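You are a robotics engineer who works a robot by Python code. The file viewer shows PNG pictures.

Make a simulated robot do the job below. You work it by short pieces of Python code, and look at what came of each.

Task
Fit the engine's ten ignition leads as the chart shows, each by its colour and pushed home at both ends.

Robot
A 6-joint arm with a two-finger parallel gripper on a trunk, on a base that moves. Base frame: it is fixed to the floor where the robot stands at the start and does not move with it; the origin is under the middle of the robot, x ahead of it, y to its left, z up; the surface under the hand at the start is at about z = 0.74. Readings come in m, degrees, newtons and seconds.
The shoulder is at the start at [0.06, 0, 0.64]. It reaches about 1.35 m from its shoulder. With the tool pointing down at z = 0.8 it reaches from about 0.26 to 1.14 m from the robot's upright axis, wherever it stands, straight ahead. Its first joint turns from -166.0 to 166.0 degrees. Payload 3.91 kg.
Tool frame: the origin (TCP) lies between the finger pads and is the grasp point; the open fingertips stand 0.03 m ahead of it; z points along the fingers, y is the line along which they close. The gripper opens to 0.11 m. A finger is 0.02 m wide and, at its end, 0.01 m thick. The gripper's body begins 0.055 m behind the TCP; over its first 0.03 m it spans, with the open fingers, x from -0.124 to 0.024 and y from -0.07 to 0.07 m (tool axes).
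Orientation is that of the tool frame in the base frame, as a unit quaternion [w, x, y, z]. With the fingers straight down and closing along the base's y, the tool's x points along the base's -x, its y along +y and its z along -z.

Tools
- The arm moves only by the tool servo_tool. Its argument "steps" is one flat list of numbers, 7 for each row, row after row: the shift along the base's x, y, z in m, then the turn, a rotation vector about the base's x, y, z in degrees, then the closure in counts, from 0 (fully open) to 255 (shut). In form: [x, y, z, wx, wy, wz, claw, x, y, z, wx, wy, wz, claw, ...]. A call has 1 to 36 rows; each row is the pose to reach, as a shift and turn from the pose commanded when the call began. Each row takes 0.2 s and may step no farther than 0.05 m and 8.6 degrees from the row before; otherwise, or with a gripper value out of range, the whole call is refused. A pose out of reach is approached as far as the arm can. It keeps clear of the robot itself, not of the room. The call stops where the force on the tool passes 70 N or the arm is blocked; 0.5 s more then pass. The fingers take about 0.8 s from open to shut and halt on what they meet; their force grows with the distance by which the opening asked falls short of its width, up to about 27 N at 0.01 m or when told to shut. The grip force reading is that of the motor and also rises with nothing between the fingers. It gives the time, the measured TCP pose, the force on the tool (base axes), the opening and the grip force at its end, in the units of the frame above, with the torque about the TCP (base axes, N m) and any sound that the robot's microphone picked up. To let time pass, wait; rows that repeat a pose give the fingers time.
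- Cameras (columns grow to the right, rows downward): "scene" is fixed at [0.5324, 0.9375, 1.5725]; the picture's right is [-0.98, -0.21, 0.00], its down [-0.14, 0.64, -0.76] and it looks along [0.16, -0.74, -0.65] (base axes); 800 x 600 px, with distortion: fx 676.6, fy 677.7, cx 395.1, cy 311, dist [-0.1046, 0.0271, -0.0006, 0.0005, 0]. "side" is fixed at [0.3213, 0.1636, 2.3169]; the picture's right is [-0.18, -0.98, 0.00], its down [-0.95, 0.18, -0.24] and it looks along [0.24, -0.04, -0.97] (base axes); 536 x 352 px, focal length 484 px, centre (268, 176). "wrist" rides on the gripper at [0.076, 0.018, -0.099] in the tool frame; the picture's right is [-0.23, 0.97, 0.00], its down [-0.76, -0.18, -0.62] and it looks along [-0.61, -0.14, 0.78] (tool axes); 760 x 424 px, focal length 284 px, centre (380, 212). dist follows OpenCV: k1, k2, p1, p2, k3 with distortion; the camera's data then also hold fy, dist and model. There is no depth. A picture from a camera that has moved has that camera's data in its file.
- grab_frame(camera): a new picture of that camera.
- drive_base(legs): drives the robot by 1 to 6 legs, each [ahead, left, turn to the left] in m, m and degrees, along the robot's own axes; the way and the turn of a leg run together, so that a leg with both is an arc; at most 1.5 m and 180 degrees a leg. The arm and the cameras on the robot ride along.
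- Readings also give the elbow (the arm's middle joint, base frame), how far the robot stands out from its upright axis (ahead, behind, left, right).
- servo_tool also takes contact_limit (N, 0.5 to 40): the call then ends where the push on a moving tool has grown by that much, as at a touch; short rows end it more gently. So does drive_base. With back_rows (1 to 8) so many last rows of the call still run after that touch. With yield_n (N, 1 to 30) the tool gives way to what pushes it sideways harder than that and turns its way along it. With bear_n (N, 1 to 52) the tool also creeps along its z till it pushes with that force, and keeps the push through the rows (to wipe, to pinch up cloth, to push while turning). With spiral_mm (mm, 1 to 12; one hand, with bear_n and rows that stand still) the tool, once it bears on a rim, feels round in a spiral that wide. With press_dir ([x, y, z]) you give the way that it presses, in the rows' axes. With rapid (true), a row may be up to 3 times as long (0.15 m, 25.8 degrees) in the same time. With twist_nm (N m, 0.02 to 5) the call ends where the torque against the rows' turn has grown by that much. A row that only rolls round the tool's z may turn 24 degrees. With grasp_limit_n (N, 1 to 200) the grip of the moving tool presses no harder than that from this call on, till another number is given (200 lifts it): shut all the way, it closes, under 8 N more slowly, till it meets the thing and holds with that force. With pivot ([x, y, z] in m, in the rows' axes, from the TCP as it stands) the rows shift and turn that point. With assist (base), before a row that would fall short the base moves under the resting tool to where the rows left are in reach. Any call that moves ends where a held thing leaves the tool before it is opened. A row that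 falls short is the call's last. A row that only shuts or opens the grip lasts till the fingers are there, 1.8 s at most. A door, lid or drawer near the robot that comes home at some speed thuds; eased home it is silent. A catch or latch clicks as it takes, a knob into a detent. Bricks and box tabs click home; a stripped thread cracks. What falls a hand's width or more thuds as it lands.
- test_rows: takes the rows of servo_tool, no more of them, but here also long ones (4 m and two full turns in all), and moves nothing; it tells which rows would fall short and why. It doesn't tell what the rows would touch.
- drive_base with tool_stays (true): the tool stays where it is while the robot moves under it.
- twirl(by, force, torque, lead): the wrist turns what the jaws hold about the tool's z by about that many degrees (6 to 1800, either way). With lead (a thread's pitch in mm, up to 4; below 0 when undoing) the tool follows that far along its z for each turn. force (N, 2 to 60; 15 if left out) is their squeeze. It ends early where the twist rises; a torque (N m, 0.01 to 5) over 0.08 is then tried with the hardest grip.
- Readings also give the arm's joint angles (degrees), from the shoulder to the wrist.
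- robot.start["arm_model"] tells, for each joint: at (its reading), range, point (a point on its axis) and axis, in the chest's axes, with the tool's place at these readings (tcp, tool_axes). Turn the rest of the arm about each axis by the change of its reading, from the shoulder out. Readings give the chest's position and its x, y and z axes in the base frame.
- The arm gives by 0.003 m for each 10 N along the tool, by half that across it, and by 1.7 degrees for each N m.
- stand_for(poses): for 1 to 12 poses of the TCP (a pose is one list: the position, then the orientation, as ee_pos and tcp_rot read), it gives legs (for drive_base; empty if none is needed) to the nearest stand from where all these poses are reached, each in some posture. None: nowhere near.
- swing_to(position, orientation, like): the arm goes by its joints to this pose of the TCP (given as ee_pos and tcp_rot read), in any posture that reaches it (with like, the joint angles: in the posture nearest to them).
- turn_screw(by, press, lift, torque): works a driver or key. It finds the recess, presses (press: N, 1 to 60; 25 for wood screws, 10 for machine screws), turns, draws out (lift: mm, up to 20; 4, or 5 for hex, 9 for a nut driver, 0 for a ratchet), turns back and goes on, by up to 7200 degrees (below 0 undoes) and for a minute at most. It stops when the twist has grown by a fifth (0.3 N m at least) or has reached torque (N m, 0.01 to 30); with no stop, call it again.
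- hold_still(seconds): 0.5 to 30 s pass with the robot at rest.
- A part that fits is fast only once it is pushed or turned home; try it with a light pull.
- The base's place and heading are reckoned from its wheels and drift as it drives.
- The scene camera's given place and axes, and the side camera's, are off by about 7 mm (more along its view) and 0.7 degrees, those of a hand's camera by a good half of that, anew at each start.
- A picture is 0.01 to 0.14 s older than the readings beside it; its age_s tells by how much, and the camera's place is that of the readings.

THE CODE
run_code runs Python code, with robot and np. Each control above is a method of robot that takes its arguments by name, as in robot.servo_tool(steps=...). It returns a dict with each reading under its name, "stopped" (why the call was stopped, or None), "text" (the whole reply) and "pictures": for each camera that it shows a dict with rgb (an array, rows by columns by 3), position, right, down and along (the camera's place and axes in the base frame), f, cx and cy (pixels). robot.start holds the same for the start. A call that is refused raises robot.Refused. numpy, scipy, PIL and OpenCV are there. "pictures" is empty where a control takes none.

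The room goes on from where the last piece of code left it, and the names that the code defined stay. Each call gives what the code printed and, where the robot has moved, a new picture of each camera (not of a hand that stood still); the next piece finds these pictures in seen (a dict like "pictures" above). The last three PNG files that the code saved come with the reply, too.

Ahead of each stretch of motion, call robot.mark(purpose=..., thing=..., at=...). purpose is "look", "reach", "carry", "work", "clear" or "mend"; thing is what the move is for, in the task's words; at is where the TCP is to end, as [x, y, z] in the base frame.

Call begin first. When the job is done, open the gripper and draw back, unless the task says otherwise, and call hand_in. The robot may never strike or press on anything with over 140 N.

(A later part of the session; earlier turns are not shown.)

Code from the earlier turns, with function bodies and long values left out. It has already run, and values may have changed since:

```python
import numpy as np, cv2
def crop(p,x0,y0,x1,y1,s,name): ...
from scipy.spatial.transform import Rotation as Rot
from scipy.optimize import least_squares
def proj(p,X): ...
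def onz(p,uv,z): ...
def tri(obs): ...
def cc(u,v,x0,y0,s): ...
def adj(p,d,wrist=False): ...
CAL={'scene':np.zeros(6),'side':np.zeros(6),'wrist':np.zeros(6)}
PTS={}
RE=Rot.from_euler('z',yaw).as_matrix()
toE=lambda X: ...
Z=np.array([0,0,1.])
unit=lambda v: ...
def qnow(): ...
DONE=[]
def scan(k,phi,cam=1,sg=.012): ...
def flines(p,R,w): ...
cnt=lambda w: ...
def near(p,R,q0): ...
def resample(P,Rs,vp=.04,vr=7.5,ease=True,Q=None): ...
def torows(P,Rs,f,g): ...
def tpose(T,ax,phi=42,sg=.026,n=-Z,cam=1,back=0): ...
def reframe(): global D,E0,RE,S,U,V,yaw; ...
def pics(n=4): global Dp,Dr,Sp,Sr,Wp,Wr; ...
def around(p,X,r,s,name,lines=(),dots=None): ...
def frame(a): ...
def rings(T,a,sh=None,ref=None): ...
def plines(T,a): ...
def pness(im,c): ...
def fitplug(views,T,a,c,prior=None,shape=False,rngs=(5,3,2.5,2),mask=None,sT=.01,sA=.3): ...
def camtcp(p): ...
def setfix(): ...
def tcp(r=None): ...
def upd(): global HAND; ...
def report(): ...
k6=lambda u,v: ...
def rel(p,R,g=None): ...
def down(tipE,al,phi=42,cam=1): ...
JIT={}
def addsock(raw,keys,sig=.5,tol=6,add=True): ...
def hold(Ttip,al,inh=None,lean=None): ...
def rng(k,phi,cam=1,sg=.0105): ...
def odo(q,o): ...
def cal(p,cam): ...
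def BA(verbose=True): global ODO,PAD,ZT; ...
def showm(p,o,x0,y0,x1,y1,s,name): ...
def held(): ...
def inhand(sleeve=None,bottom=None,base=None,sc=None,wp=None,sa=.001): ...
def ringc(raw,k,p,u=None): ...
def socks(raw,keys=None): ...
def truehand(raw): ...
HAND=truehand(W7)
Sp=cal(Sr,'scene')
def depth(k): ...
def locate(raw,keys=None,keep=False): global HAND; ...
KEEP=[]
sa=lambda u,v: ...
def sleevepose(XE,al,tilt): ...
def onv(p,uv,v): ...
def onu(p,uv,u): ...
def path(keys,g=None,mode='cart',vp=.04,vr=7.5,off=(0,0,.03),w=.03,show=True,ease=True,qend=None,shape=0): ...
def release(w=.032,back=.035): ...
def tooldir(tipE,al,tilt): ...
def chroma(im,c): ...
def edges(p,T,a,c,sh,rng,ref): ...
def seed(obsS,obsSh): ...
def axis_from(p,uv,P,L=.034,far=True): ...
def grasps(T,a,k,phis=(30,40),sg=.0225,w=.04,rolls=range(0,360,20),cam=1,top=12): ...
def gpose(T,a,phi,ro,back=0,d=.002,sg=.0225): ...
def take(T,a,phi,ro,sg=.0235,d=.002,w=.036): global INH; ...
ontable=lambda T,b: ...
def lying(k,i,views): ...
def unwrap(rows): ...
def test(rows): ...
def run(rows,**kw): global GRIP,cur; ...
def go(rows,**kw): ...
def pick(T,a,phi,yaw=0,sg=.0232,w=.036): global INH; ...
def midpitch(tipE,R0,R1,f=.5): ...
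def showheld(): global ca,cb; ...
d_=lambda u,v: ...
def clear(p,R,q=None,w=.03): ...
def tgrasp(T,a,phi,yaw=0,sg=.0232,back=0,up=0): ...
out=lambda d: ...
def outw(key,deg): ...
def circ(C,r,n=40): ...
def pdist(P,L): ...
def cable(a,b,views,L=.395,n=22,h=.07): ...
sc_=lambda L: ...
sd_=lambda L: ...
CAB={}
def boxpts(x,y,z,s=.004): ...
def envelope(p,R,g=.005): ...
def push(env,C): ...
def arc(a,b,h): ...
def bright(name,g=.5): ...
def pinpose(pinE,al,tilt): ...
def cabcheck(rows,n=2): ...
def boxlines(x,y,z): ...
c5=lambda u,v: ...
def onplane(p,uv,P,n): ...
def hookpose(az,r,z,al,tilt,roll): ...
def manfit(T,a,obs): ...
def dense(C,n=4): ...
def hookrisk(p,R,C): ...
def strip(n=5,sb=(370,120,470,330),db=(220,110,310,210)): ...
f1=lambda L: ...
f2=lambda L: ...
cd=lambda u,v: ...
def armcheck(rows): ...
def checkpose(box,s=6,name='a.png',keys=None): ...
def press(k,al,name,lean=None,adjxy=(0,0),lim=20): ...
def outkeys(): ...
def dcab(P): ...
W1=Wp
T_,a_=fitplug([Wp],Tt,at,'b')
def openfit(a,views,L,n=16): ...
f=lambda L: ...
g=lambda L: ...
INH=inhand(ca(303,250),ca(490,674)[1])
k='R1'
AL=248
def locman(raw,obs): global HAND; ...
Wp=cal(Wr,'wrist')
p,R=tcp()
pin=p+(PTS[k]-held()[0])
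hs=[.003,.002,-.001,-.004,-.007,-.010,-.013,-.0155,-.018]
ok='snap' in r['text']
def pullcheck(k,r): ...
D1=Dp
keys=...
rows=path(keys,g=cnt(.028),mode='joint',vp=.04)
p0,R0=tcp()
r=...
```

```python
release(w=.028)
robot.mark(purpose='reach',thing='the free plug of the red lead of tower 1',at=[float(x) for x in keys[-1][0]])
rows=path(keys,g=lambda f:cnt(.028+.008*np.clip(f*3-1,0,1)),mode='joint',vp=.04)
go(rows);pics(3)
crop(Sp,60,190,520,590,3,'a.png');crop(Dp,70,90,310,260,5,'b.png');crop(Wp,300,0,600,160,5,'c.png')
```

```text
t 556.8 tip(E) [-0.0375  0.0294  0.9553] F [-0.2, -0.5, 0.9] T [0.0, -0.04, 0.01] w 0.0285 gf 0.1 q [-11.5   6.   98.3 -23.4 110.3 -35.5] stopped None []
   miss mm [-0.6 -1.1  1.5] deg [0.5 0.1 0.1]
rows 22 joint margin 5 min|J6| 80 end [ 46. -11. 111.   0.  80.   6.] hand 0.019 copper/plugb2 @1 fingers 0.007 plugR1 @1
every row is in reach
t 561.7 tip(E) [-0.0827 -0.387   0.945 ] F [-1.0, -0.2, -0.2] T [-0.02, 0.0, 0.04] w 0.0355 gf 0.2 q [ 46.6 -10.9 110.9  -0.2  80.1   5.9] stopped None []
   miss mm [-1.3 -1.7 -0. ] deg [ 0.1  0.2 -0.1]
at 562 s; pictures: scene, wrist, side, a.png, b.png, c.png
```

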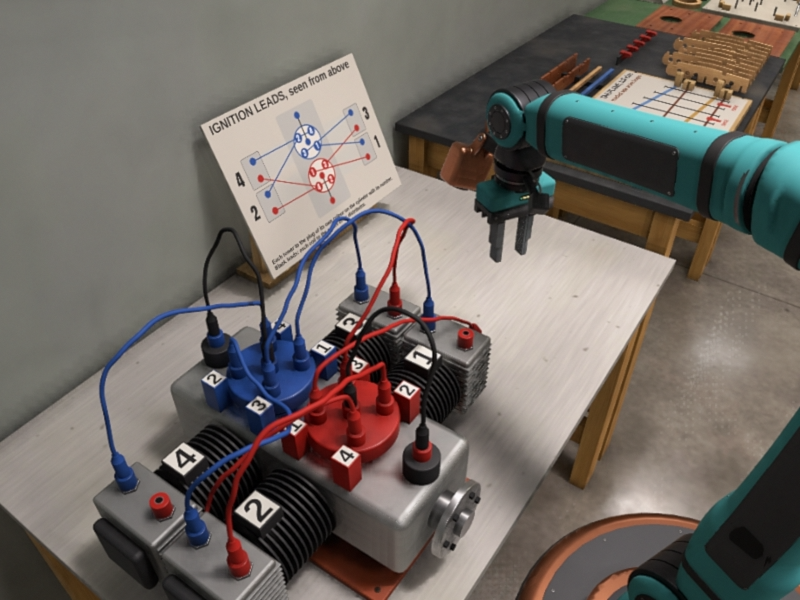

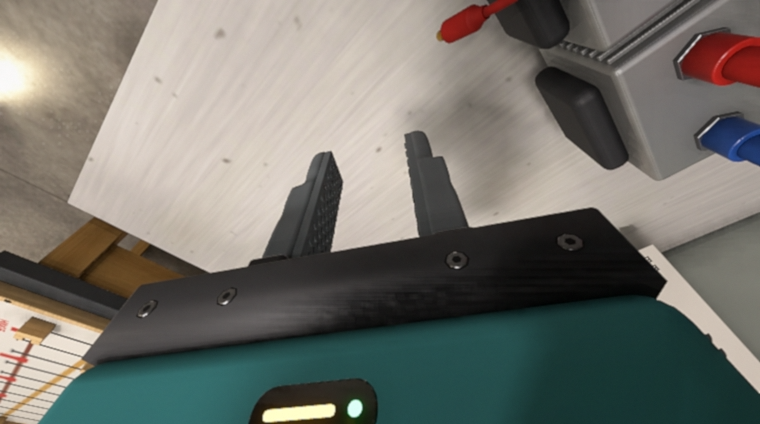

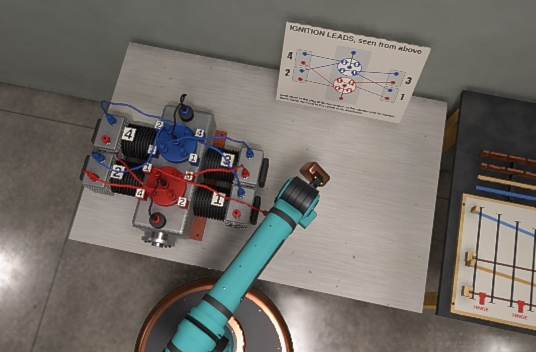

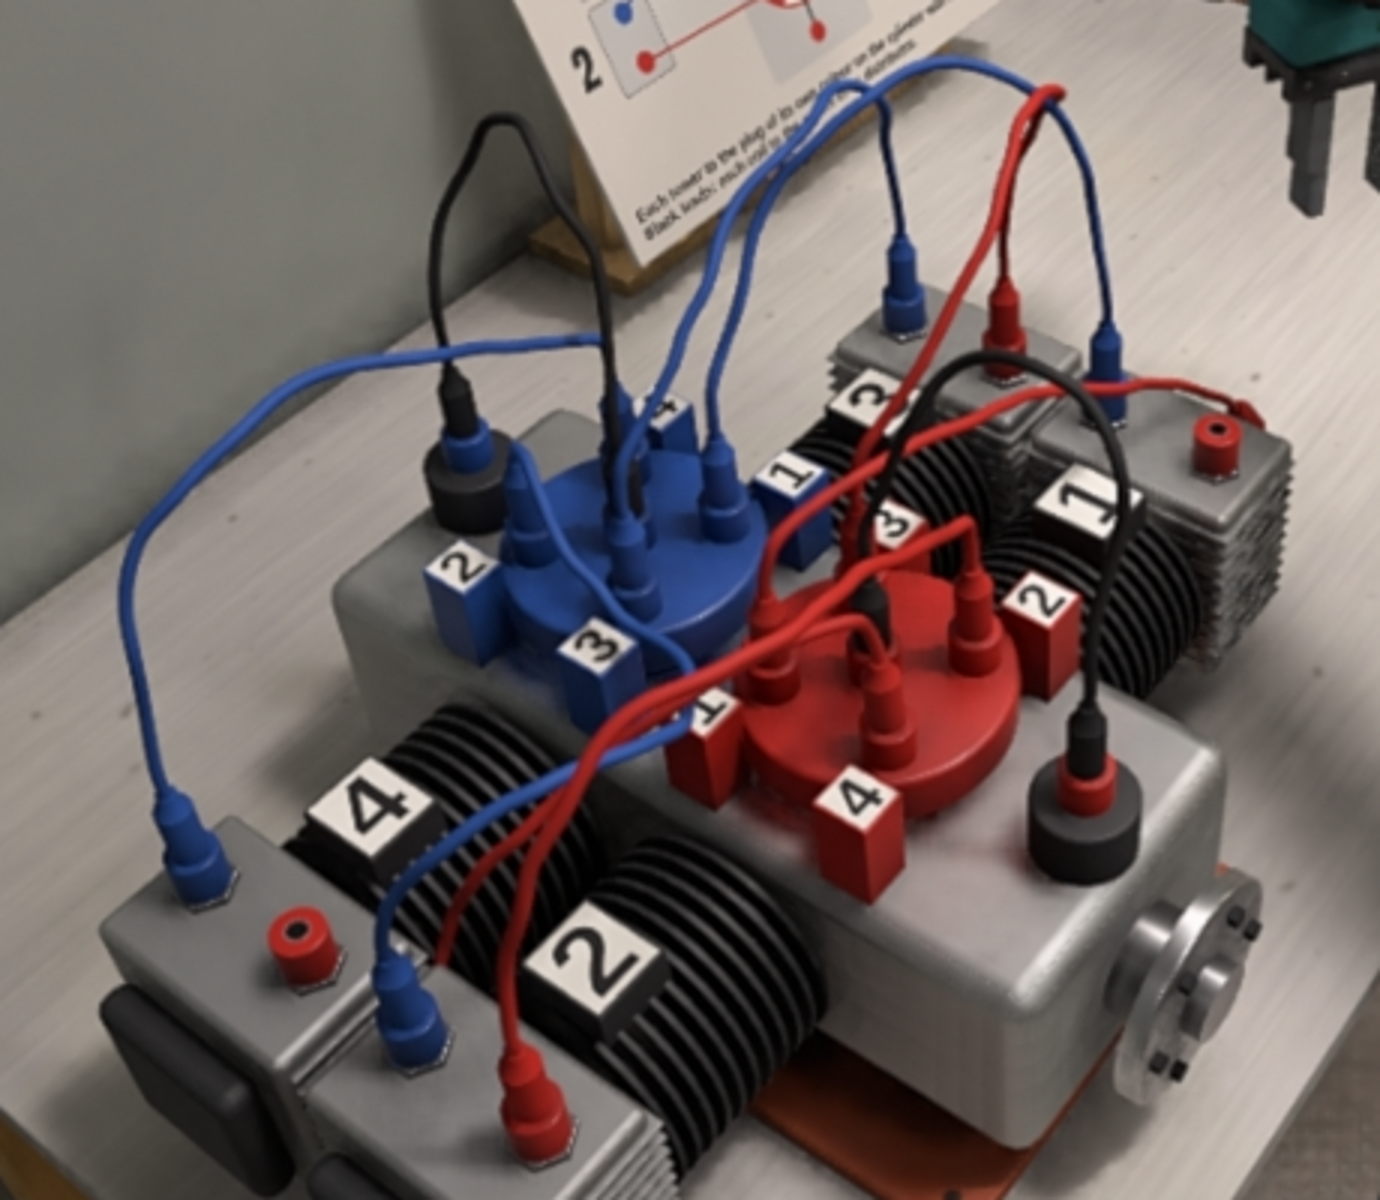

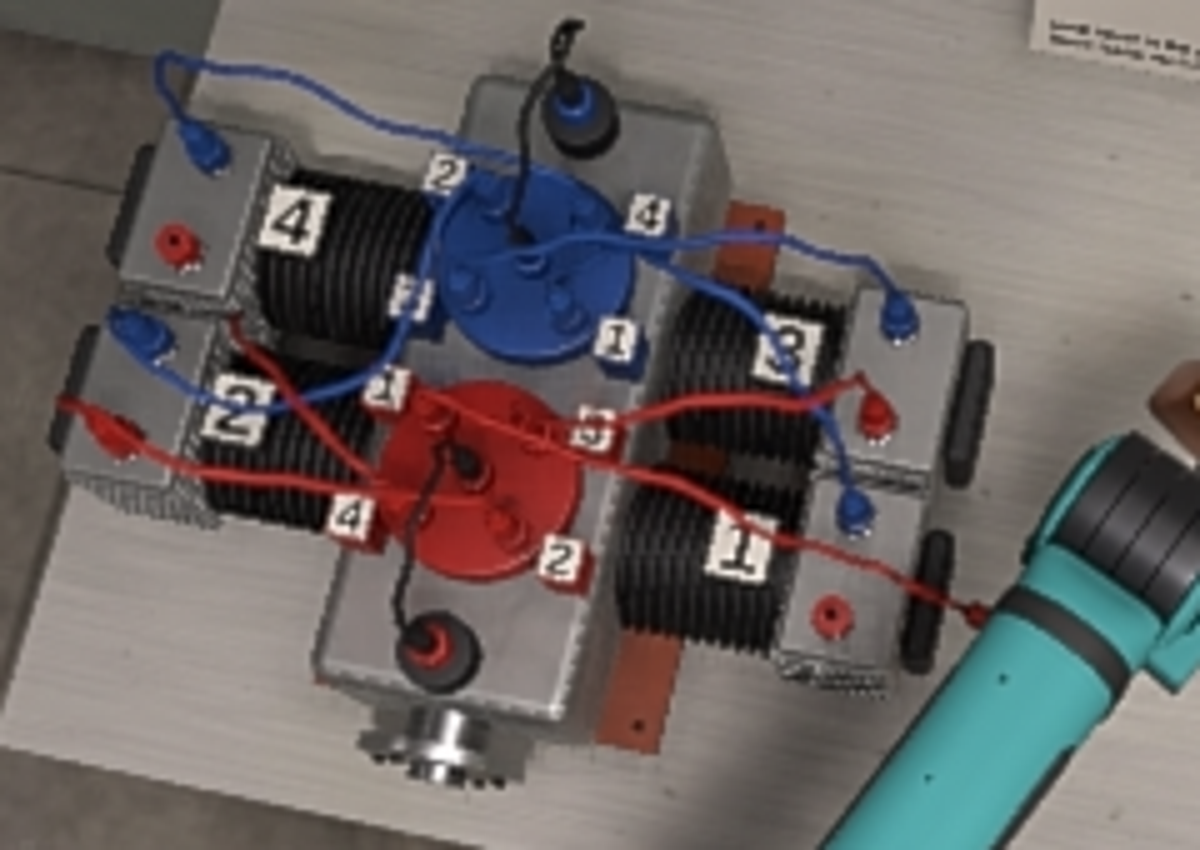

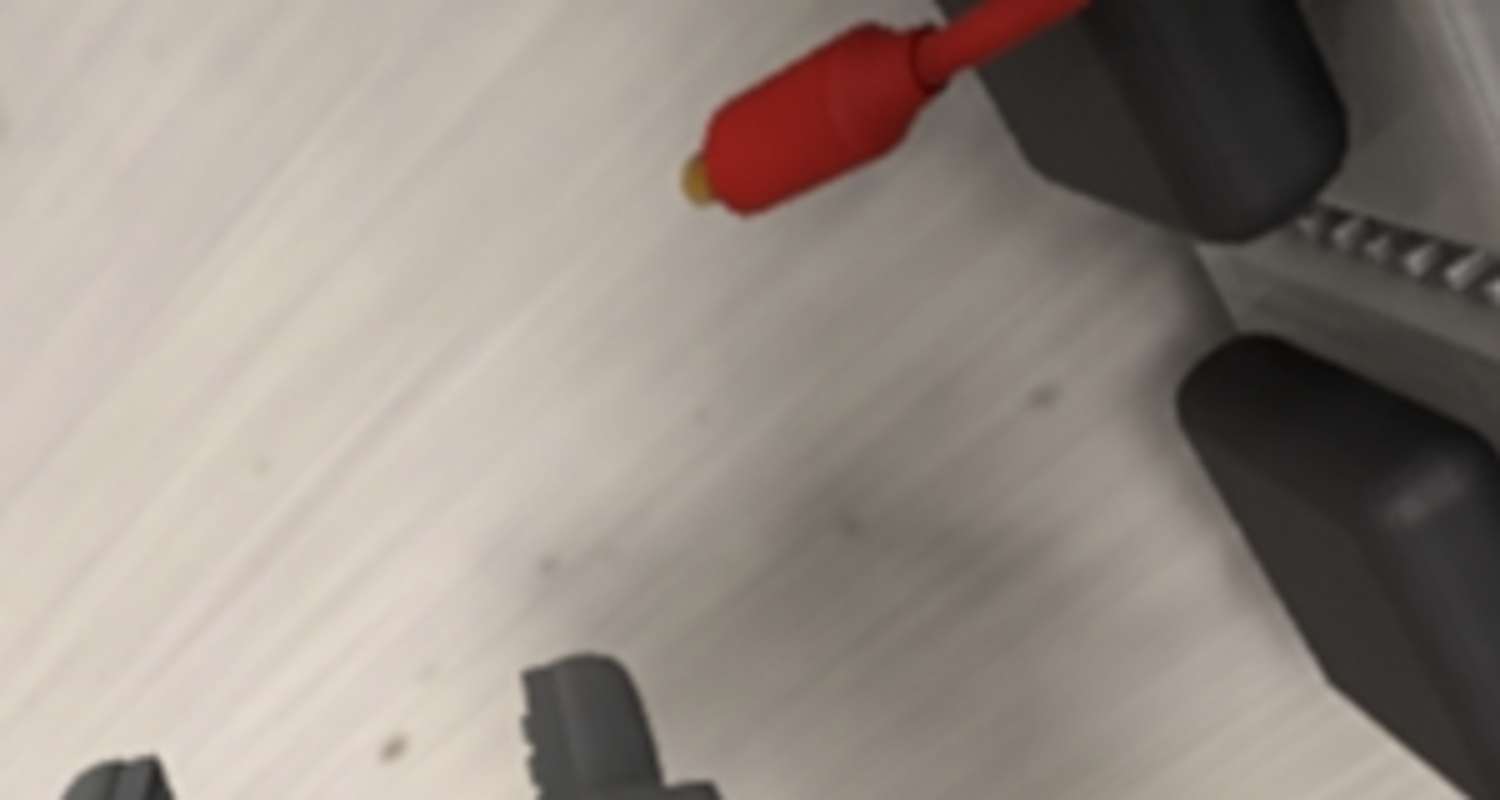

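```python
S0,e=tri([(Wp,cc(930,58,300,0,5)),(D1,cc(963,607,70,90,5)),(Sp,cc(1232,404,60,190,3))]);print(toE(S0),e)
a1=axis_from(Wp,cc(698,180,300,0,5),S0,L=.045);print(a1@RE)
Tt,at=fitplug([Wp],S0+a1*.046,a1,'r')
Tt2,at2=fitplug([Wp,D1],Tt,at,'r')
around(Wp,Tt-at*.025,36,12,'b.png',lines=plines(Tt,at));around(Sp,Tt-at*.025,24,16,'c.png',lines=plines(Tt,at))
pre=gpose(Tt,at,41,90,.04);gp=gpose(Tt,at,41,90,0,.0012)
for kk in (pre,gp): print(toE(kk[0]+kk[1][:,2]*.03),clear(*kk,near(*kk,qnow()),.036),np.round(near(*kk,qnow())),{n:round(push(envelope(*kk),C)*1000) for n,C in CAB.items() if push(envelope(*kk),C)>0})
rows=path([pre],g=cnt(.036),mode='joint',w=.036)
assert np.linalg.norm(Tt-Tt2)<.005 and clear(*gp,near(*gp,qnow()),.036)[0]>.004
robot.mark(purpose='reach',thing='the free plug of the red lead of tower 1',at=[float(x) for x in gp[0]])
W1=Wp
go(rows);pics(3)
T_,a_=fitplug([Wp],Tt,at,'r');fitplug([Wp,W1],Tt,at,'r')
around(Wp,T_-a_*.025,36,12,'a.png',lines=plines(T_,a_));bright('a.png',.7)
```

```text
[-0.0749 -0.2953  0.861 ] [array([2.9, 0.7]), array([0.3, 0.2]), array([0.6, 0.4])]
[-0.0789 -0.6248 -0.7768]
fit n [53] rms px 0.16 tip [-0.077  -0.3245  0.818 ] axis [-0.0542 -0.6305 -0.7743] 
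fit n [53, 13] rms px 0.18 tip [-0.077  -0.3246  0.8178] axis [-0.0557 -0.6332 -0.772 ] 
b.png crop 425 0 12
c.png crop 450 307 16
[-0.0731 -0.3101  0.8741] (np.float64(0.0388), 'cam/plugb1', np.float64(0.0216), 'cover1') [ 38.  -9. 117.   1.  77.  74.] {'B1': 9}
[-0.0758 -0.3094  0.8347] (np.float64(-0.0005), 'cam/plugb1', np.float64(0.0204), 'cover1') [ 38.  -9. 121.   1.  72.  74.] {'B1': 10}
rows 10 joint margin 30 min|J6| 77 end [ 38.  -9. 117.   1.  77.  74.] hand 0.039 cam/plugb1 @10 fingers 0.022 cover1 @10
Traceback (most recent call last):
  File "code213", line 9, in <module>
    assert np.linalg.norm(Tt-Tt2)<.005 and clear(*gp,near(*gp,qnow()),.036)[0]>.004
           ^^^^^^^^^^^^^^^^^^^^^^^^^^^^^^^^^^^^^^^^^^^^^^^^^^^^^^^^^^^^^^^^^^^^^^^^
AssertionError
at 562 s; pictures: b.png, c.png
```

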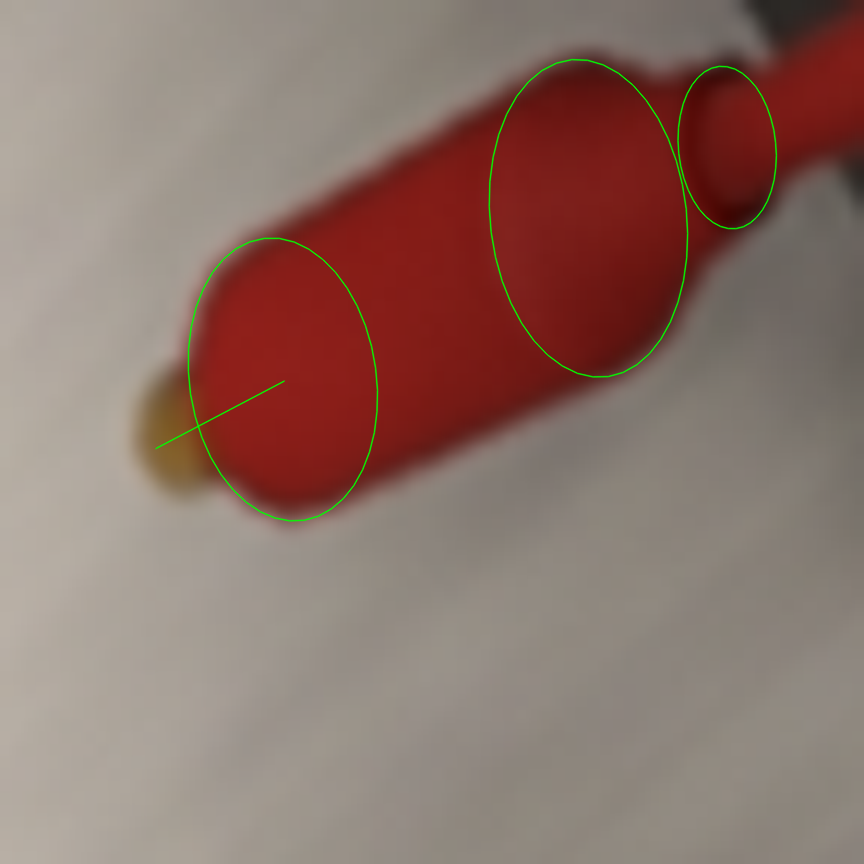

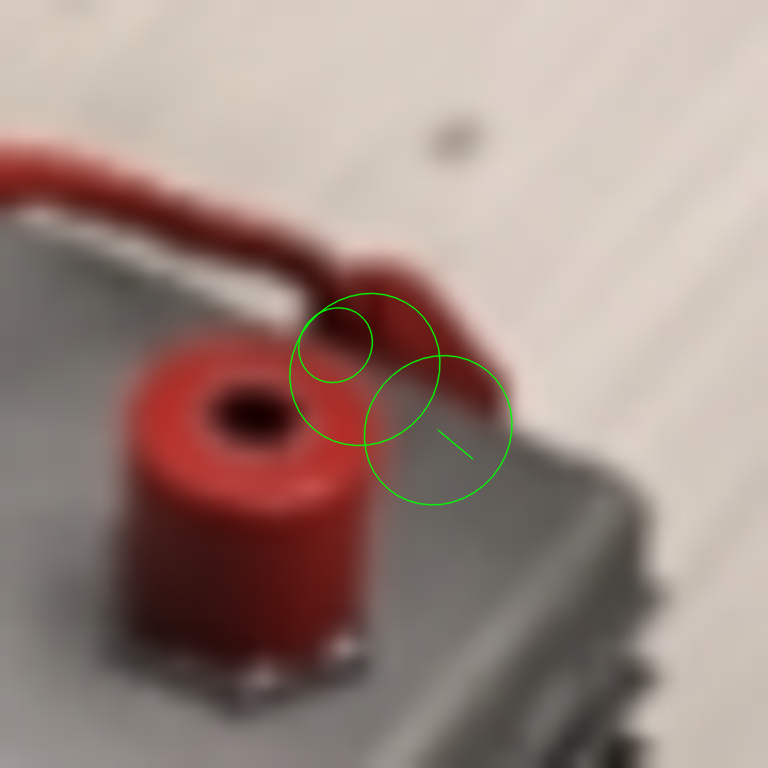

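```python
Tt=Tt+Z*.0015
for phi in (41,45,49):
    for ro in (90,100,110,120):
        kk=gpose(Tt,at,phi,ro,0,.0012);q=near(*kk,qnow())
        print(phi,ro,clear(*kk,q,.036),np.round(q),{n:round(push(envelope(*kk),C)*1000) for n,C in CAB.items() if push(envelope(*kk),C)>0},'cam',np.round(toE(kk[0]+kk[1]@[.076,.018,-.099]),3))
```

```text
41 90 (np.float64(0.001), 'cam/plugb1', np.float64(0.0204), 'cover1') [ 38.  -9. 121.   1.  73.  74.] {'B1': 10} cam [-0.049 -0.238  0.966]
41 100 (np.float64(-0.0027), 'cam/plugb1', np.float64(0.0154), 'cover1') [ 36.  -5. 118.  -2.  80.  67.] {'B1': 15} cam [-0.044 -0.234  0.963]
41 110 (np.float64(-0.0066), 'cam/plugb1', np.float64(0.0085), 'cover1') [ 35.  -3. 116.  -5.  86.  60.] {'B1': 20, 'R3': 5} cam [-0.04  -0.23   0.959]
41 120 (np.float64(-0.0104), 'cam/plugb1', np.float64(0.0023), 'cover1') [ 33.  -0. 115.  -8.  91.  53.] {'B1': 26, 'R3': 11} cam [-0.038 -0.226  0.956]
45 90 (np.float64(0.0083), 'cam/plugb1', np.float64(0.0205), 'cover1') [ 40.  -8. 120.   5.  74.  71.] {} cam [-0.048 -0.247  0.971]
45 100 (np.float64(0.003), 'cam/plugb1', np.float64(0.016), 'cover1') [ 38.  -5. 118.   1.  81.  65.] {'B1': 5} cam [-0.041 -0.243  0.967]
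45 110 (np.float64(-0.0019), 'cam/plugb1', np.float64(0.0113), 'cover1') [ 36.  -2. 116.  -2.  88.  58.] {'B1': 12, 'R3': 6} cam [-0.035 -0.239  0.963]
45 120 (np.float64(-0.0065), 'cam/plugb1', np.float64(0.0049), 'cover1') [ 34.   1. 114.  -6.  93.  52.] {'B1': 16, 'R3': 11} cam [-0.031 -0.234  0.959]
49 90 (np.float64(0.0169), 'cam/plugb1', np.float64(0.0206), 'cover1') [ 41.  -8. 120.   8.  75.  69.] {} cam [-0.048 -0.257  0.975]
49 100 (np.float64(0.011), 'cam/plugb1', np.float64(0.0161), 'cover1') [ 40.  -4. 117.   5.  83.  63.] {} cam [-0.039 -0.253  0.971]
49 110 (np.float64(0.0054), 'cam/plugb1', np.float64(0.0124), 'cover1') [ 38.  -1. 115.   1.  89.  57.] {'B1': 4} cam [-0.031 -0.248  0.966]
49 120 (np.float64(0.0005), 'cam/plugb1', np.float64(0.0076), 'cover1') [ 36.   2. 113.  -3.  95.  51.] {'B1': 6, 'R3': 6} cam [-0.025 -0.242  0.961]
at 562 s; pictures: none, as the robot has not moved
```

```python
PH,RO=45,76
pre=gpose(Tt,at,PH,RO,.04);gp=gpose(Tt,at,PH,RO,0,.0012)
for kk in (pre,gp): print(toE(kk[0]+kk[1][:,2]*.03),clear(*kk,near(*kk,qnow()),.036),np.round(near(*kk,qnow())),{n:round(push(envelope(*kk),C)*1000) for n,C in CAB.items() if push(envelope(*kk),C)>0})
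rows=path([pre],g=cnt(.036),mode='joint',w=.036);cabcheck(rows,1)
assert clear(*gp,near(*gp,qnow()),.036)[0]>.01
robot.mark(purpose='reach',thing='the free plug of the red lead of tower 1',at=[float(x) for x in gp[0]])
W1=Wp
go(rows);pics(3)
T_,a_=fitplug([Wp],Tt,at,'r');fitplug([Wp,W1],Tt,at,'r')
around(Wp,T_-a_*.025,36,12,'a.png',lines=plines(T_,a_));bright('a.png',.7)
```

```text
[-0.0813 -0.3119  0.8752] (np.float64(0.0533), 'cam/plugb1', np.float64(0.0174), 'cover1') [ 41. -15. 122.   8.  66.  82.] {}
[-0.0755 -0.3095  0.8362] (np.float64(0.0156), 'cam/plugb1', np.float64(0.0143), 'cover1') [ 41. -13. 125.   8.  62.  82.] {}
rows 12 joint margin 25 min|J6| 66 end [ 41. -15. 122.   8.  66.  82.] hand 0.053 cam/plugb1 @12 fingers 0.017 cover1 @12
1 [-0.07  -0.391  0.923] 
2 [-0.071 -0.386  0.917] 
3 [-0.072 -0.379  0.91 ] 
4 [-0.073 -0.373  0.904] 
5 [-0.074 -0.367  0.897] 
6 [-0.075 -0.361  0.89 ] 
7 [-0.076 -0.354  0.884] 
8 [-0.078 -0.347  0.877] 
9 [-0.079 -0.34   0.87 ] 
10 [-0.08  -0.333  0.863] 
11 [-0.081 -0.327  0.858] 
12 [-0.082 -0.325  0.856] 
12 [-0.082 -0.325  0.856] 
every row is in reach
t 564.6 tip(E) [-0.0823 -0.3103  0.8754] F [0.4, 0.2, 0.1] T [0.03, 0.0, -0.03] w 0.0355 gf 0.1 q [ 41.2 -15.1 122.    7.3  66.5  82.7] stopped None []
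   miss mm [-0.2  1.9  0.3] deg [ 0.1  0.3 -0.4]
fit n [60] rms px 0.12 tip [-0.0783 -0.3262  0.8131] axis [-0.0343 -0.6117 -0.7903] 
fit n [66, 54] rms px 0.53 tip [-0.0775 -0.3231  0.8203] axis [-0.0323 -0.5648 -0.8246] 
a.png crop 338 97 12
at 565 s; pictures: scene, wrist, side, a.png
```

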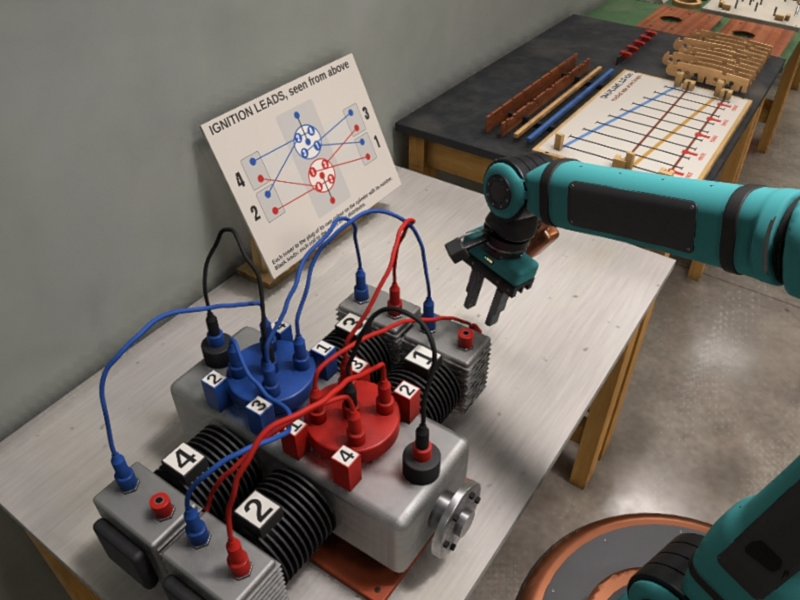

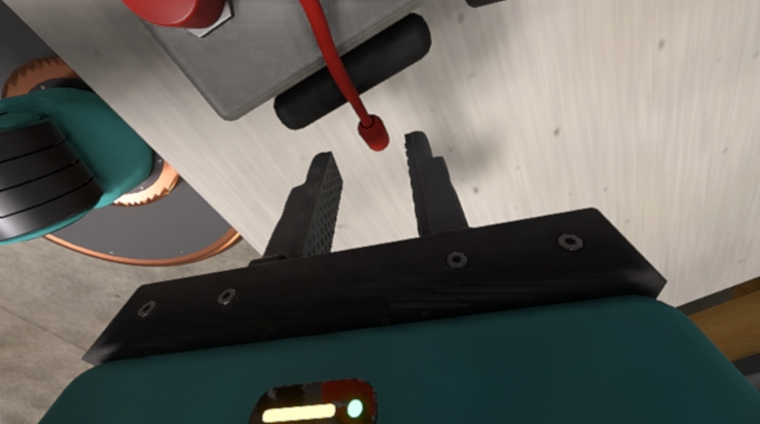

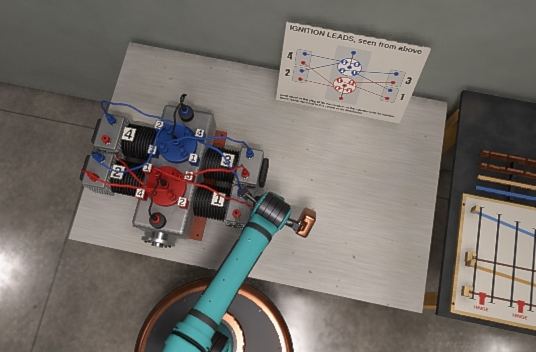

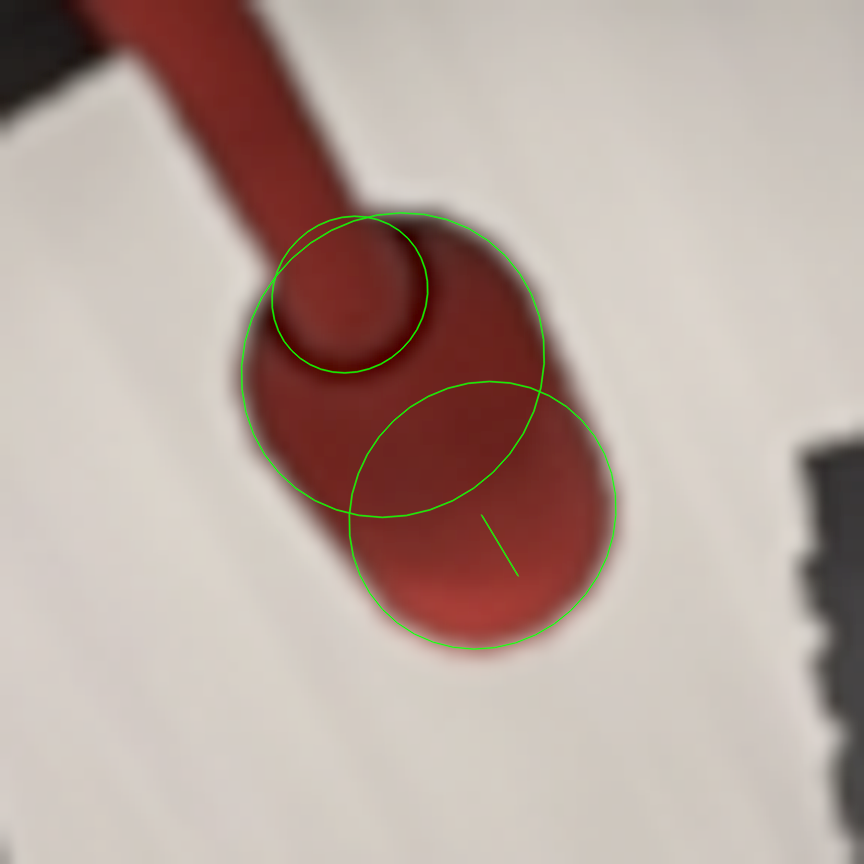

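```python
C_=T_-a_*.027;rv=unit(Wp['position']-C_);Tt=T_+rv*.008;at=a_;print(toE(Tt))
gp=gpose(Tt,at,PH,RO,0,.0012);print(clear(*gp,near(*gp,qnow()),.036))
ca=take(Tt,at,PH,RO,sg=.0225,d=.0012);bright('a.png',.6)
```

```text
[-0.0778 -0.3241  0.8208]
(np.float64(0.0218), 'cam/plugb1', np.float64(0.0143), 'cover1')
rows 4 joint margin 22 min|J6| 61 end [ 42. -14. 125.  10.  61.  80.] hand 0.022 cam/plugb1 @4 fingers 0.014 cover1 @4
t 566.5 tip(E) [-0.076  -0.3098  0.8371] F [-0.3, -0.1, 0.5] T [0.0, 0.0, 0.01] w 0.0152 gf 27.1 q [ 41.9 -13.9 125.3   9.9  61.5  79.4] stopped None []
   miss mm [ 0.5 -0.7 -0.7] deg [ 0.1 -0.1  0.3]
a.png crop 341 130 14
at 567 s; pictures: scene, wrist, side, a.png
```

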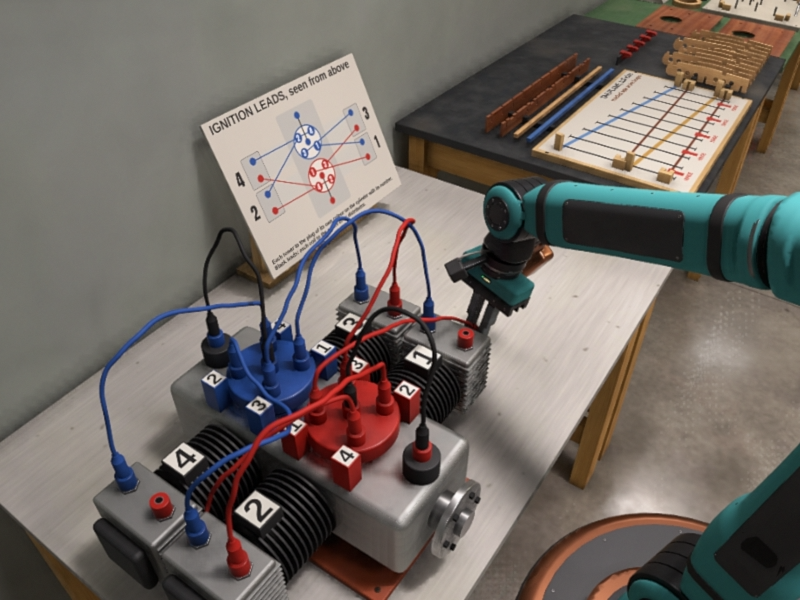

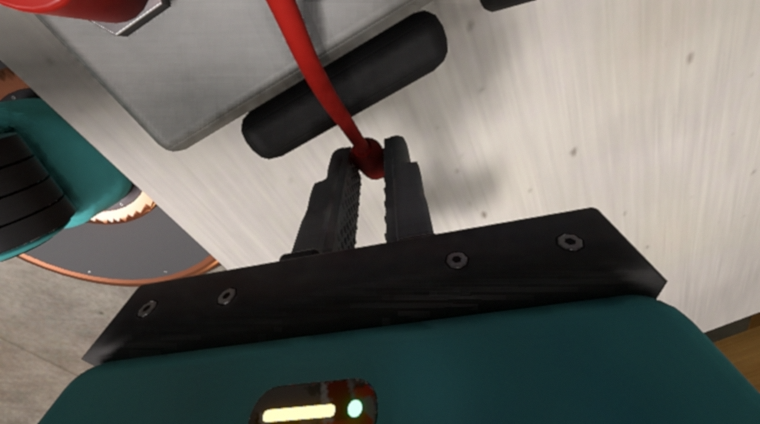

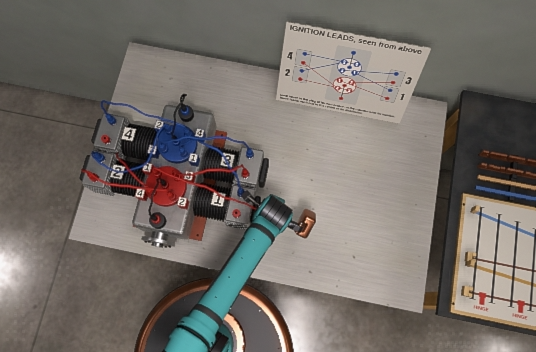

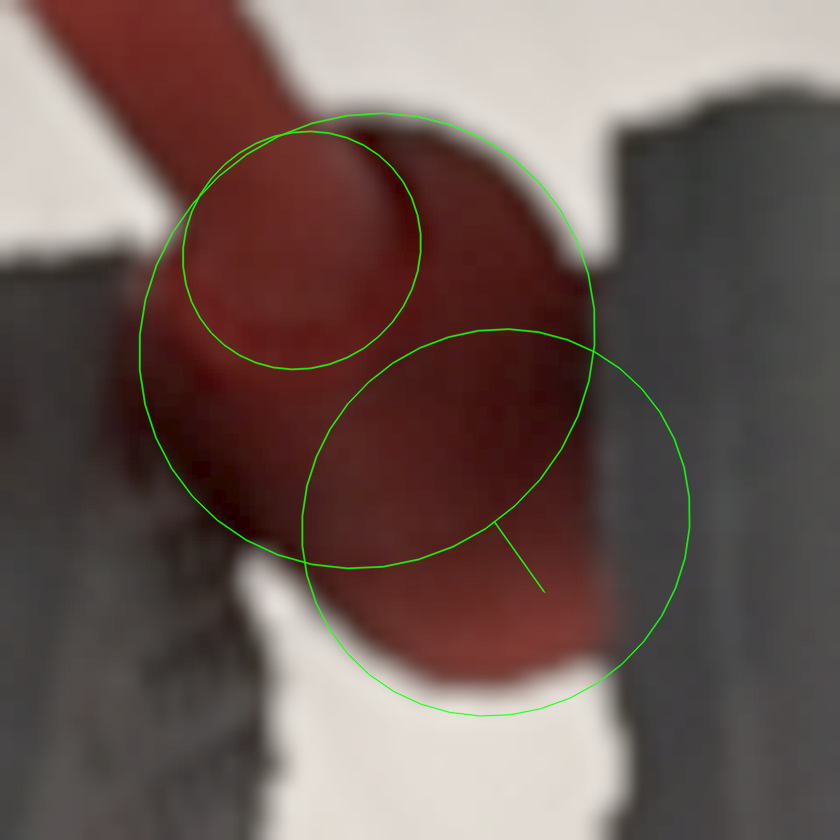

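```python
INH0=INH;INH=inhand(ca(298,256),ca(490,689)[1])
AL=80;k='r1'
keys=[pinpose([-.086,-.315,.89],76,16),pinpose([-.099,-.275,.955],78,32),pinpose([-.104,-.232,.955],AL,40),hold(PTS[k]+Z*.017,AL)]
rows=path(keys,vp=.025,vr=6,w=.016);cabcheck(rows,1);armcheck(rows)
robot.mark(purpose='carry',thing="the red lead's plug to cylinder 1's red socket",at=[float(x) for x in hold(PTS[k],AL)[0]])
go(rows);pics(3);depth(k);showheld();checkpose((290,80,650,260),4,'c.png',keys=['r1','b1','r3','b3'])
```

```text
inhand d [ 0.5 -0. ] tilt 2.2 scene off [0. 0. 0.] res [ 0.2 -0.   0. ] [-0.0156  0.      0.0461] [-0.6793 -0.      0.7338]
rows 11 joint margin 23 min|J6| 64 end [ 48. -15. 120.  41.  89.  68.] hand 0.033 cam/plugb1 @1 fingers 0.017 cover1 @2
1 [-0.078 -0.323  0.83 ] 
2 [-0.081 -0.321  0.852] 
3 [-0.084 -0.318  0.874] 
4 [-0.086 -0.313  0.897] 
5 [-0.089 -0.305  0.919] 
6 [-0.092 -0.294  0.94 ] 
7 [-0.098 -0.278  0.955] 
8 [-0.103 -0.254  0.955] 
9 [-0.104 -0.23   0.954] 
10 [-0.104 -0.223  0.939] 
11 [-0.104 -0.221  0.931] 
11 [-0.104 -0.221  0.931] 
forearm to cable (np.float64(0.105), 'B1', 1)
every row is in reach
t 569.1 tip(E) [-0.1041 -0.2202  0.9543] F [0.5, 0.1, -0.7] T [-0.02, 0.01, -0.02] w 0.0152 gf 27.2 q [ 48.1 -15.  119.8  40.6  89.2  68.6] stopped None []
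   miss mm [-0.2  0.9  0.6] deg [-0.1  0.2 -0.1]
depth -17.6 mm, off [-0.3  0.8]
a.png crop 341 129 12
b.png crop 435 280 12
at 569 s; pictures: scene, wrist, side, a.png, b.png, c.png
```

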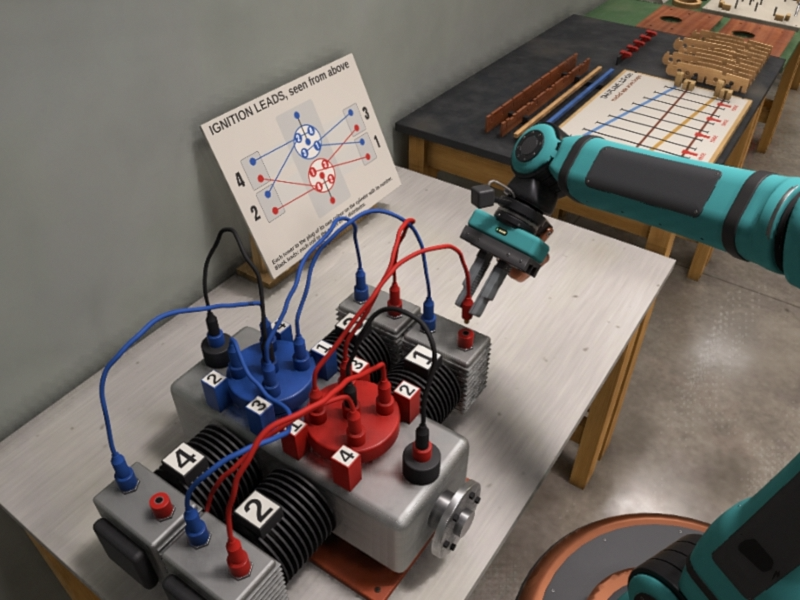

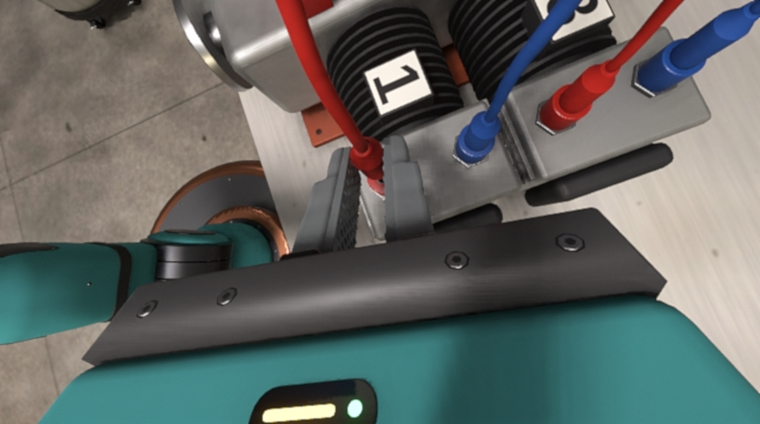

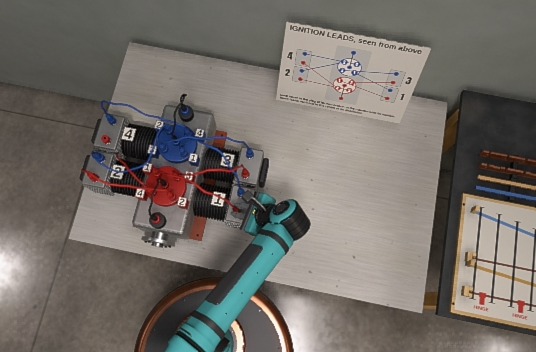

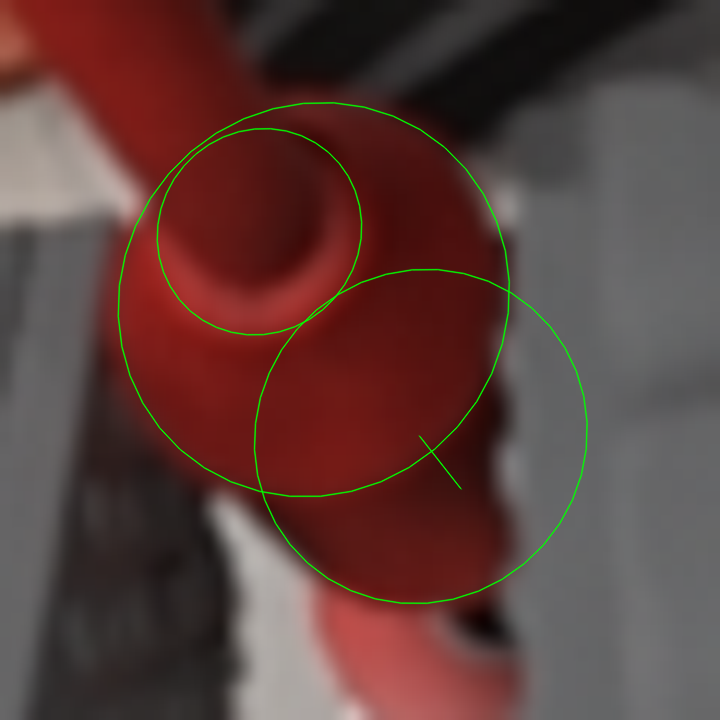

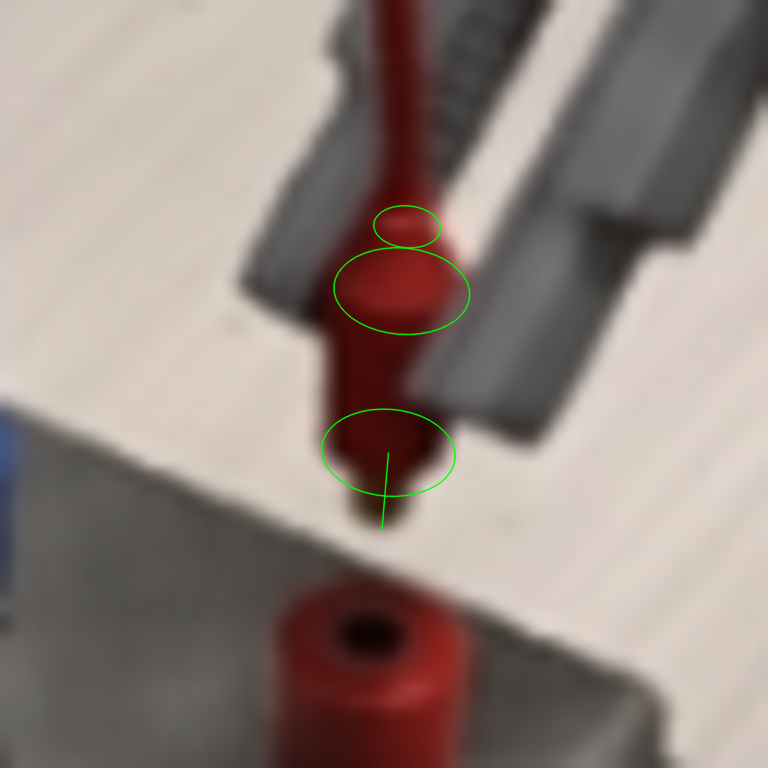

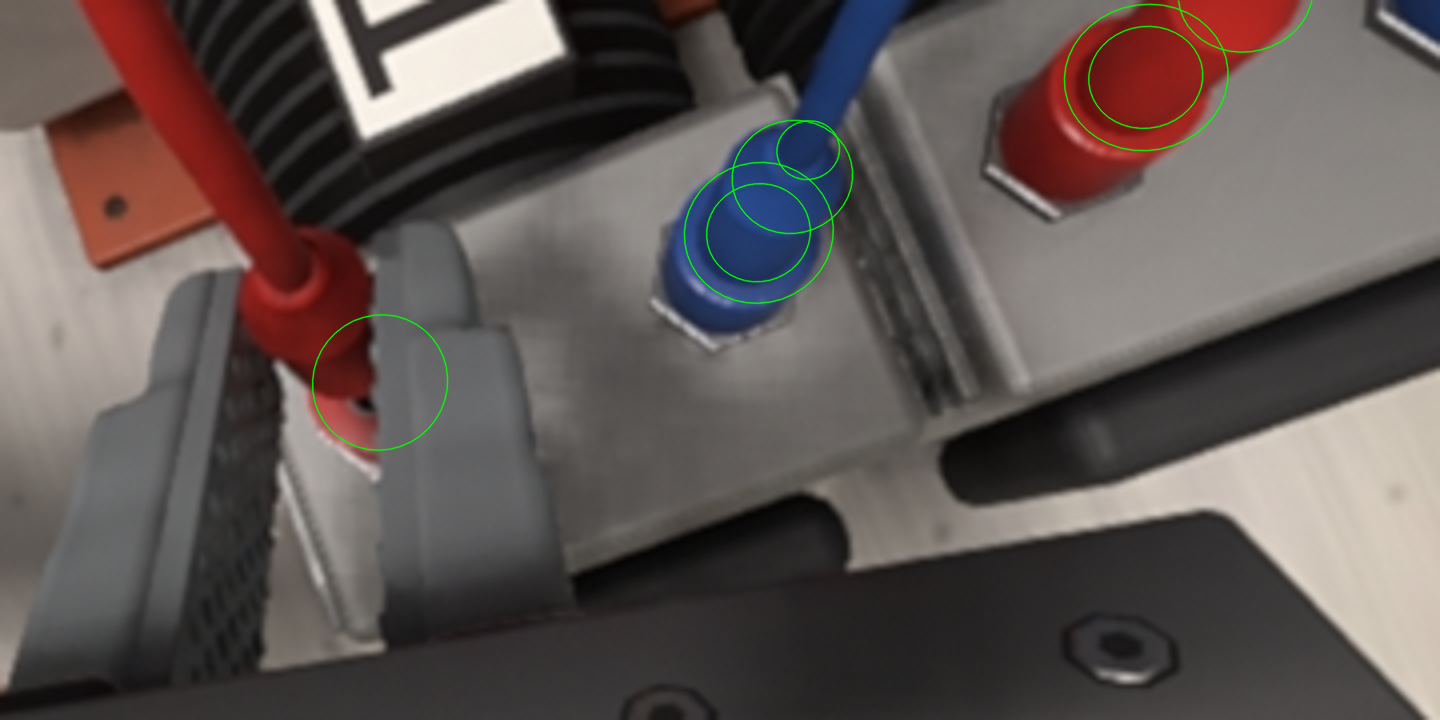

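```python
locman(Wr,[(PTS[n],proj(Wp,PTS[n])[0]+np.array(d)/4) for n,d in (('b1',(-8,4)),('r3',(-8,5)),('r1',(-6,4)))]);Wp=cal(Wr,'wrist');depth(k)
press(k,AL,"red lead's plug on cylinder 1")
pics(4);crop(Sp,330,200,560,400,5,'a.png');crop(Dp,80,120,190,210,11,'b.png');bright('b.png',.7)
```

```text
pose fix mm [ 1.1 -0.3  0.1] res px 0.23
depth -17.7 mm, off [0.8 0.5]
t 571.7 tip(E) [-0.1052 -0.2217  0.9239] F [4.3, 1.1, 14.9] T [0.21, -0.23, -0.04] w 0.0152 gf 27.0 q [ 48.5 -14.4 122.8  41.4  86.7  65.5] stopped None ['heard: snap']
   miss mm [-2.1 -0.2  4.9] deg [ 0.2 -0.8 -0. ]
depth 12.9 mm, off [-1.5 -0.1]
t 572.4 tip(E) [-0.1037 -0.2222  0.9247] F [0.7, -1.0, -6.6] T [-0.12, 0.04, 0.0] w 0.0152 gf 26.9 q [ 48.2 -14.5 122.6  40.8  86.6  66.1] stopped None []
   miss mm [ 1.4 -0.8 -6.2] deg [-0.5  0.5 -0.1]
depth 12.1 mm, off [-0.5 -1.3]
HOME
at 572 s; pictures: scene, wrist, side, a.png, b.png
```

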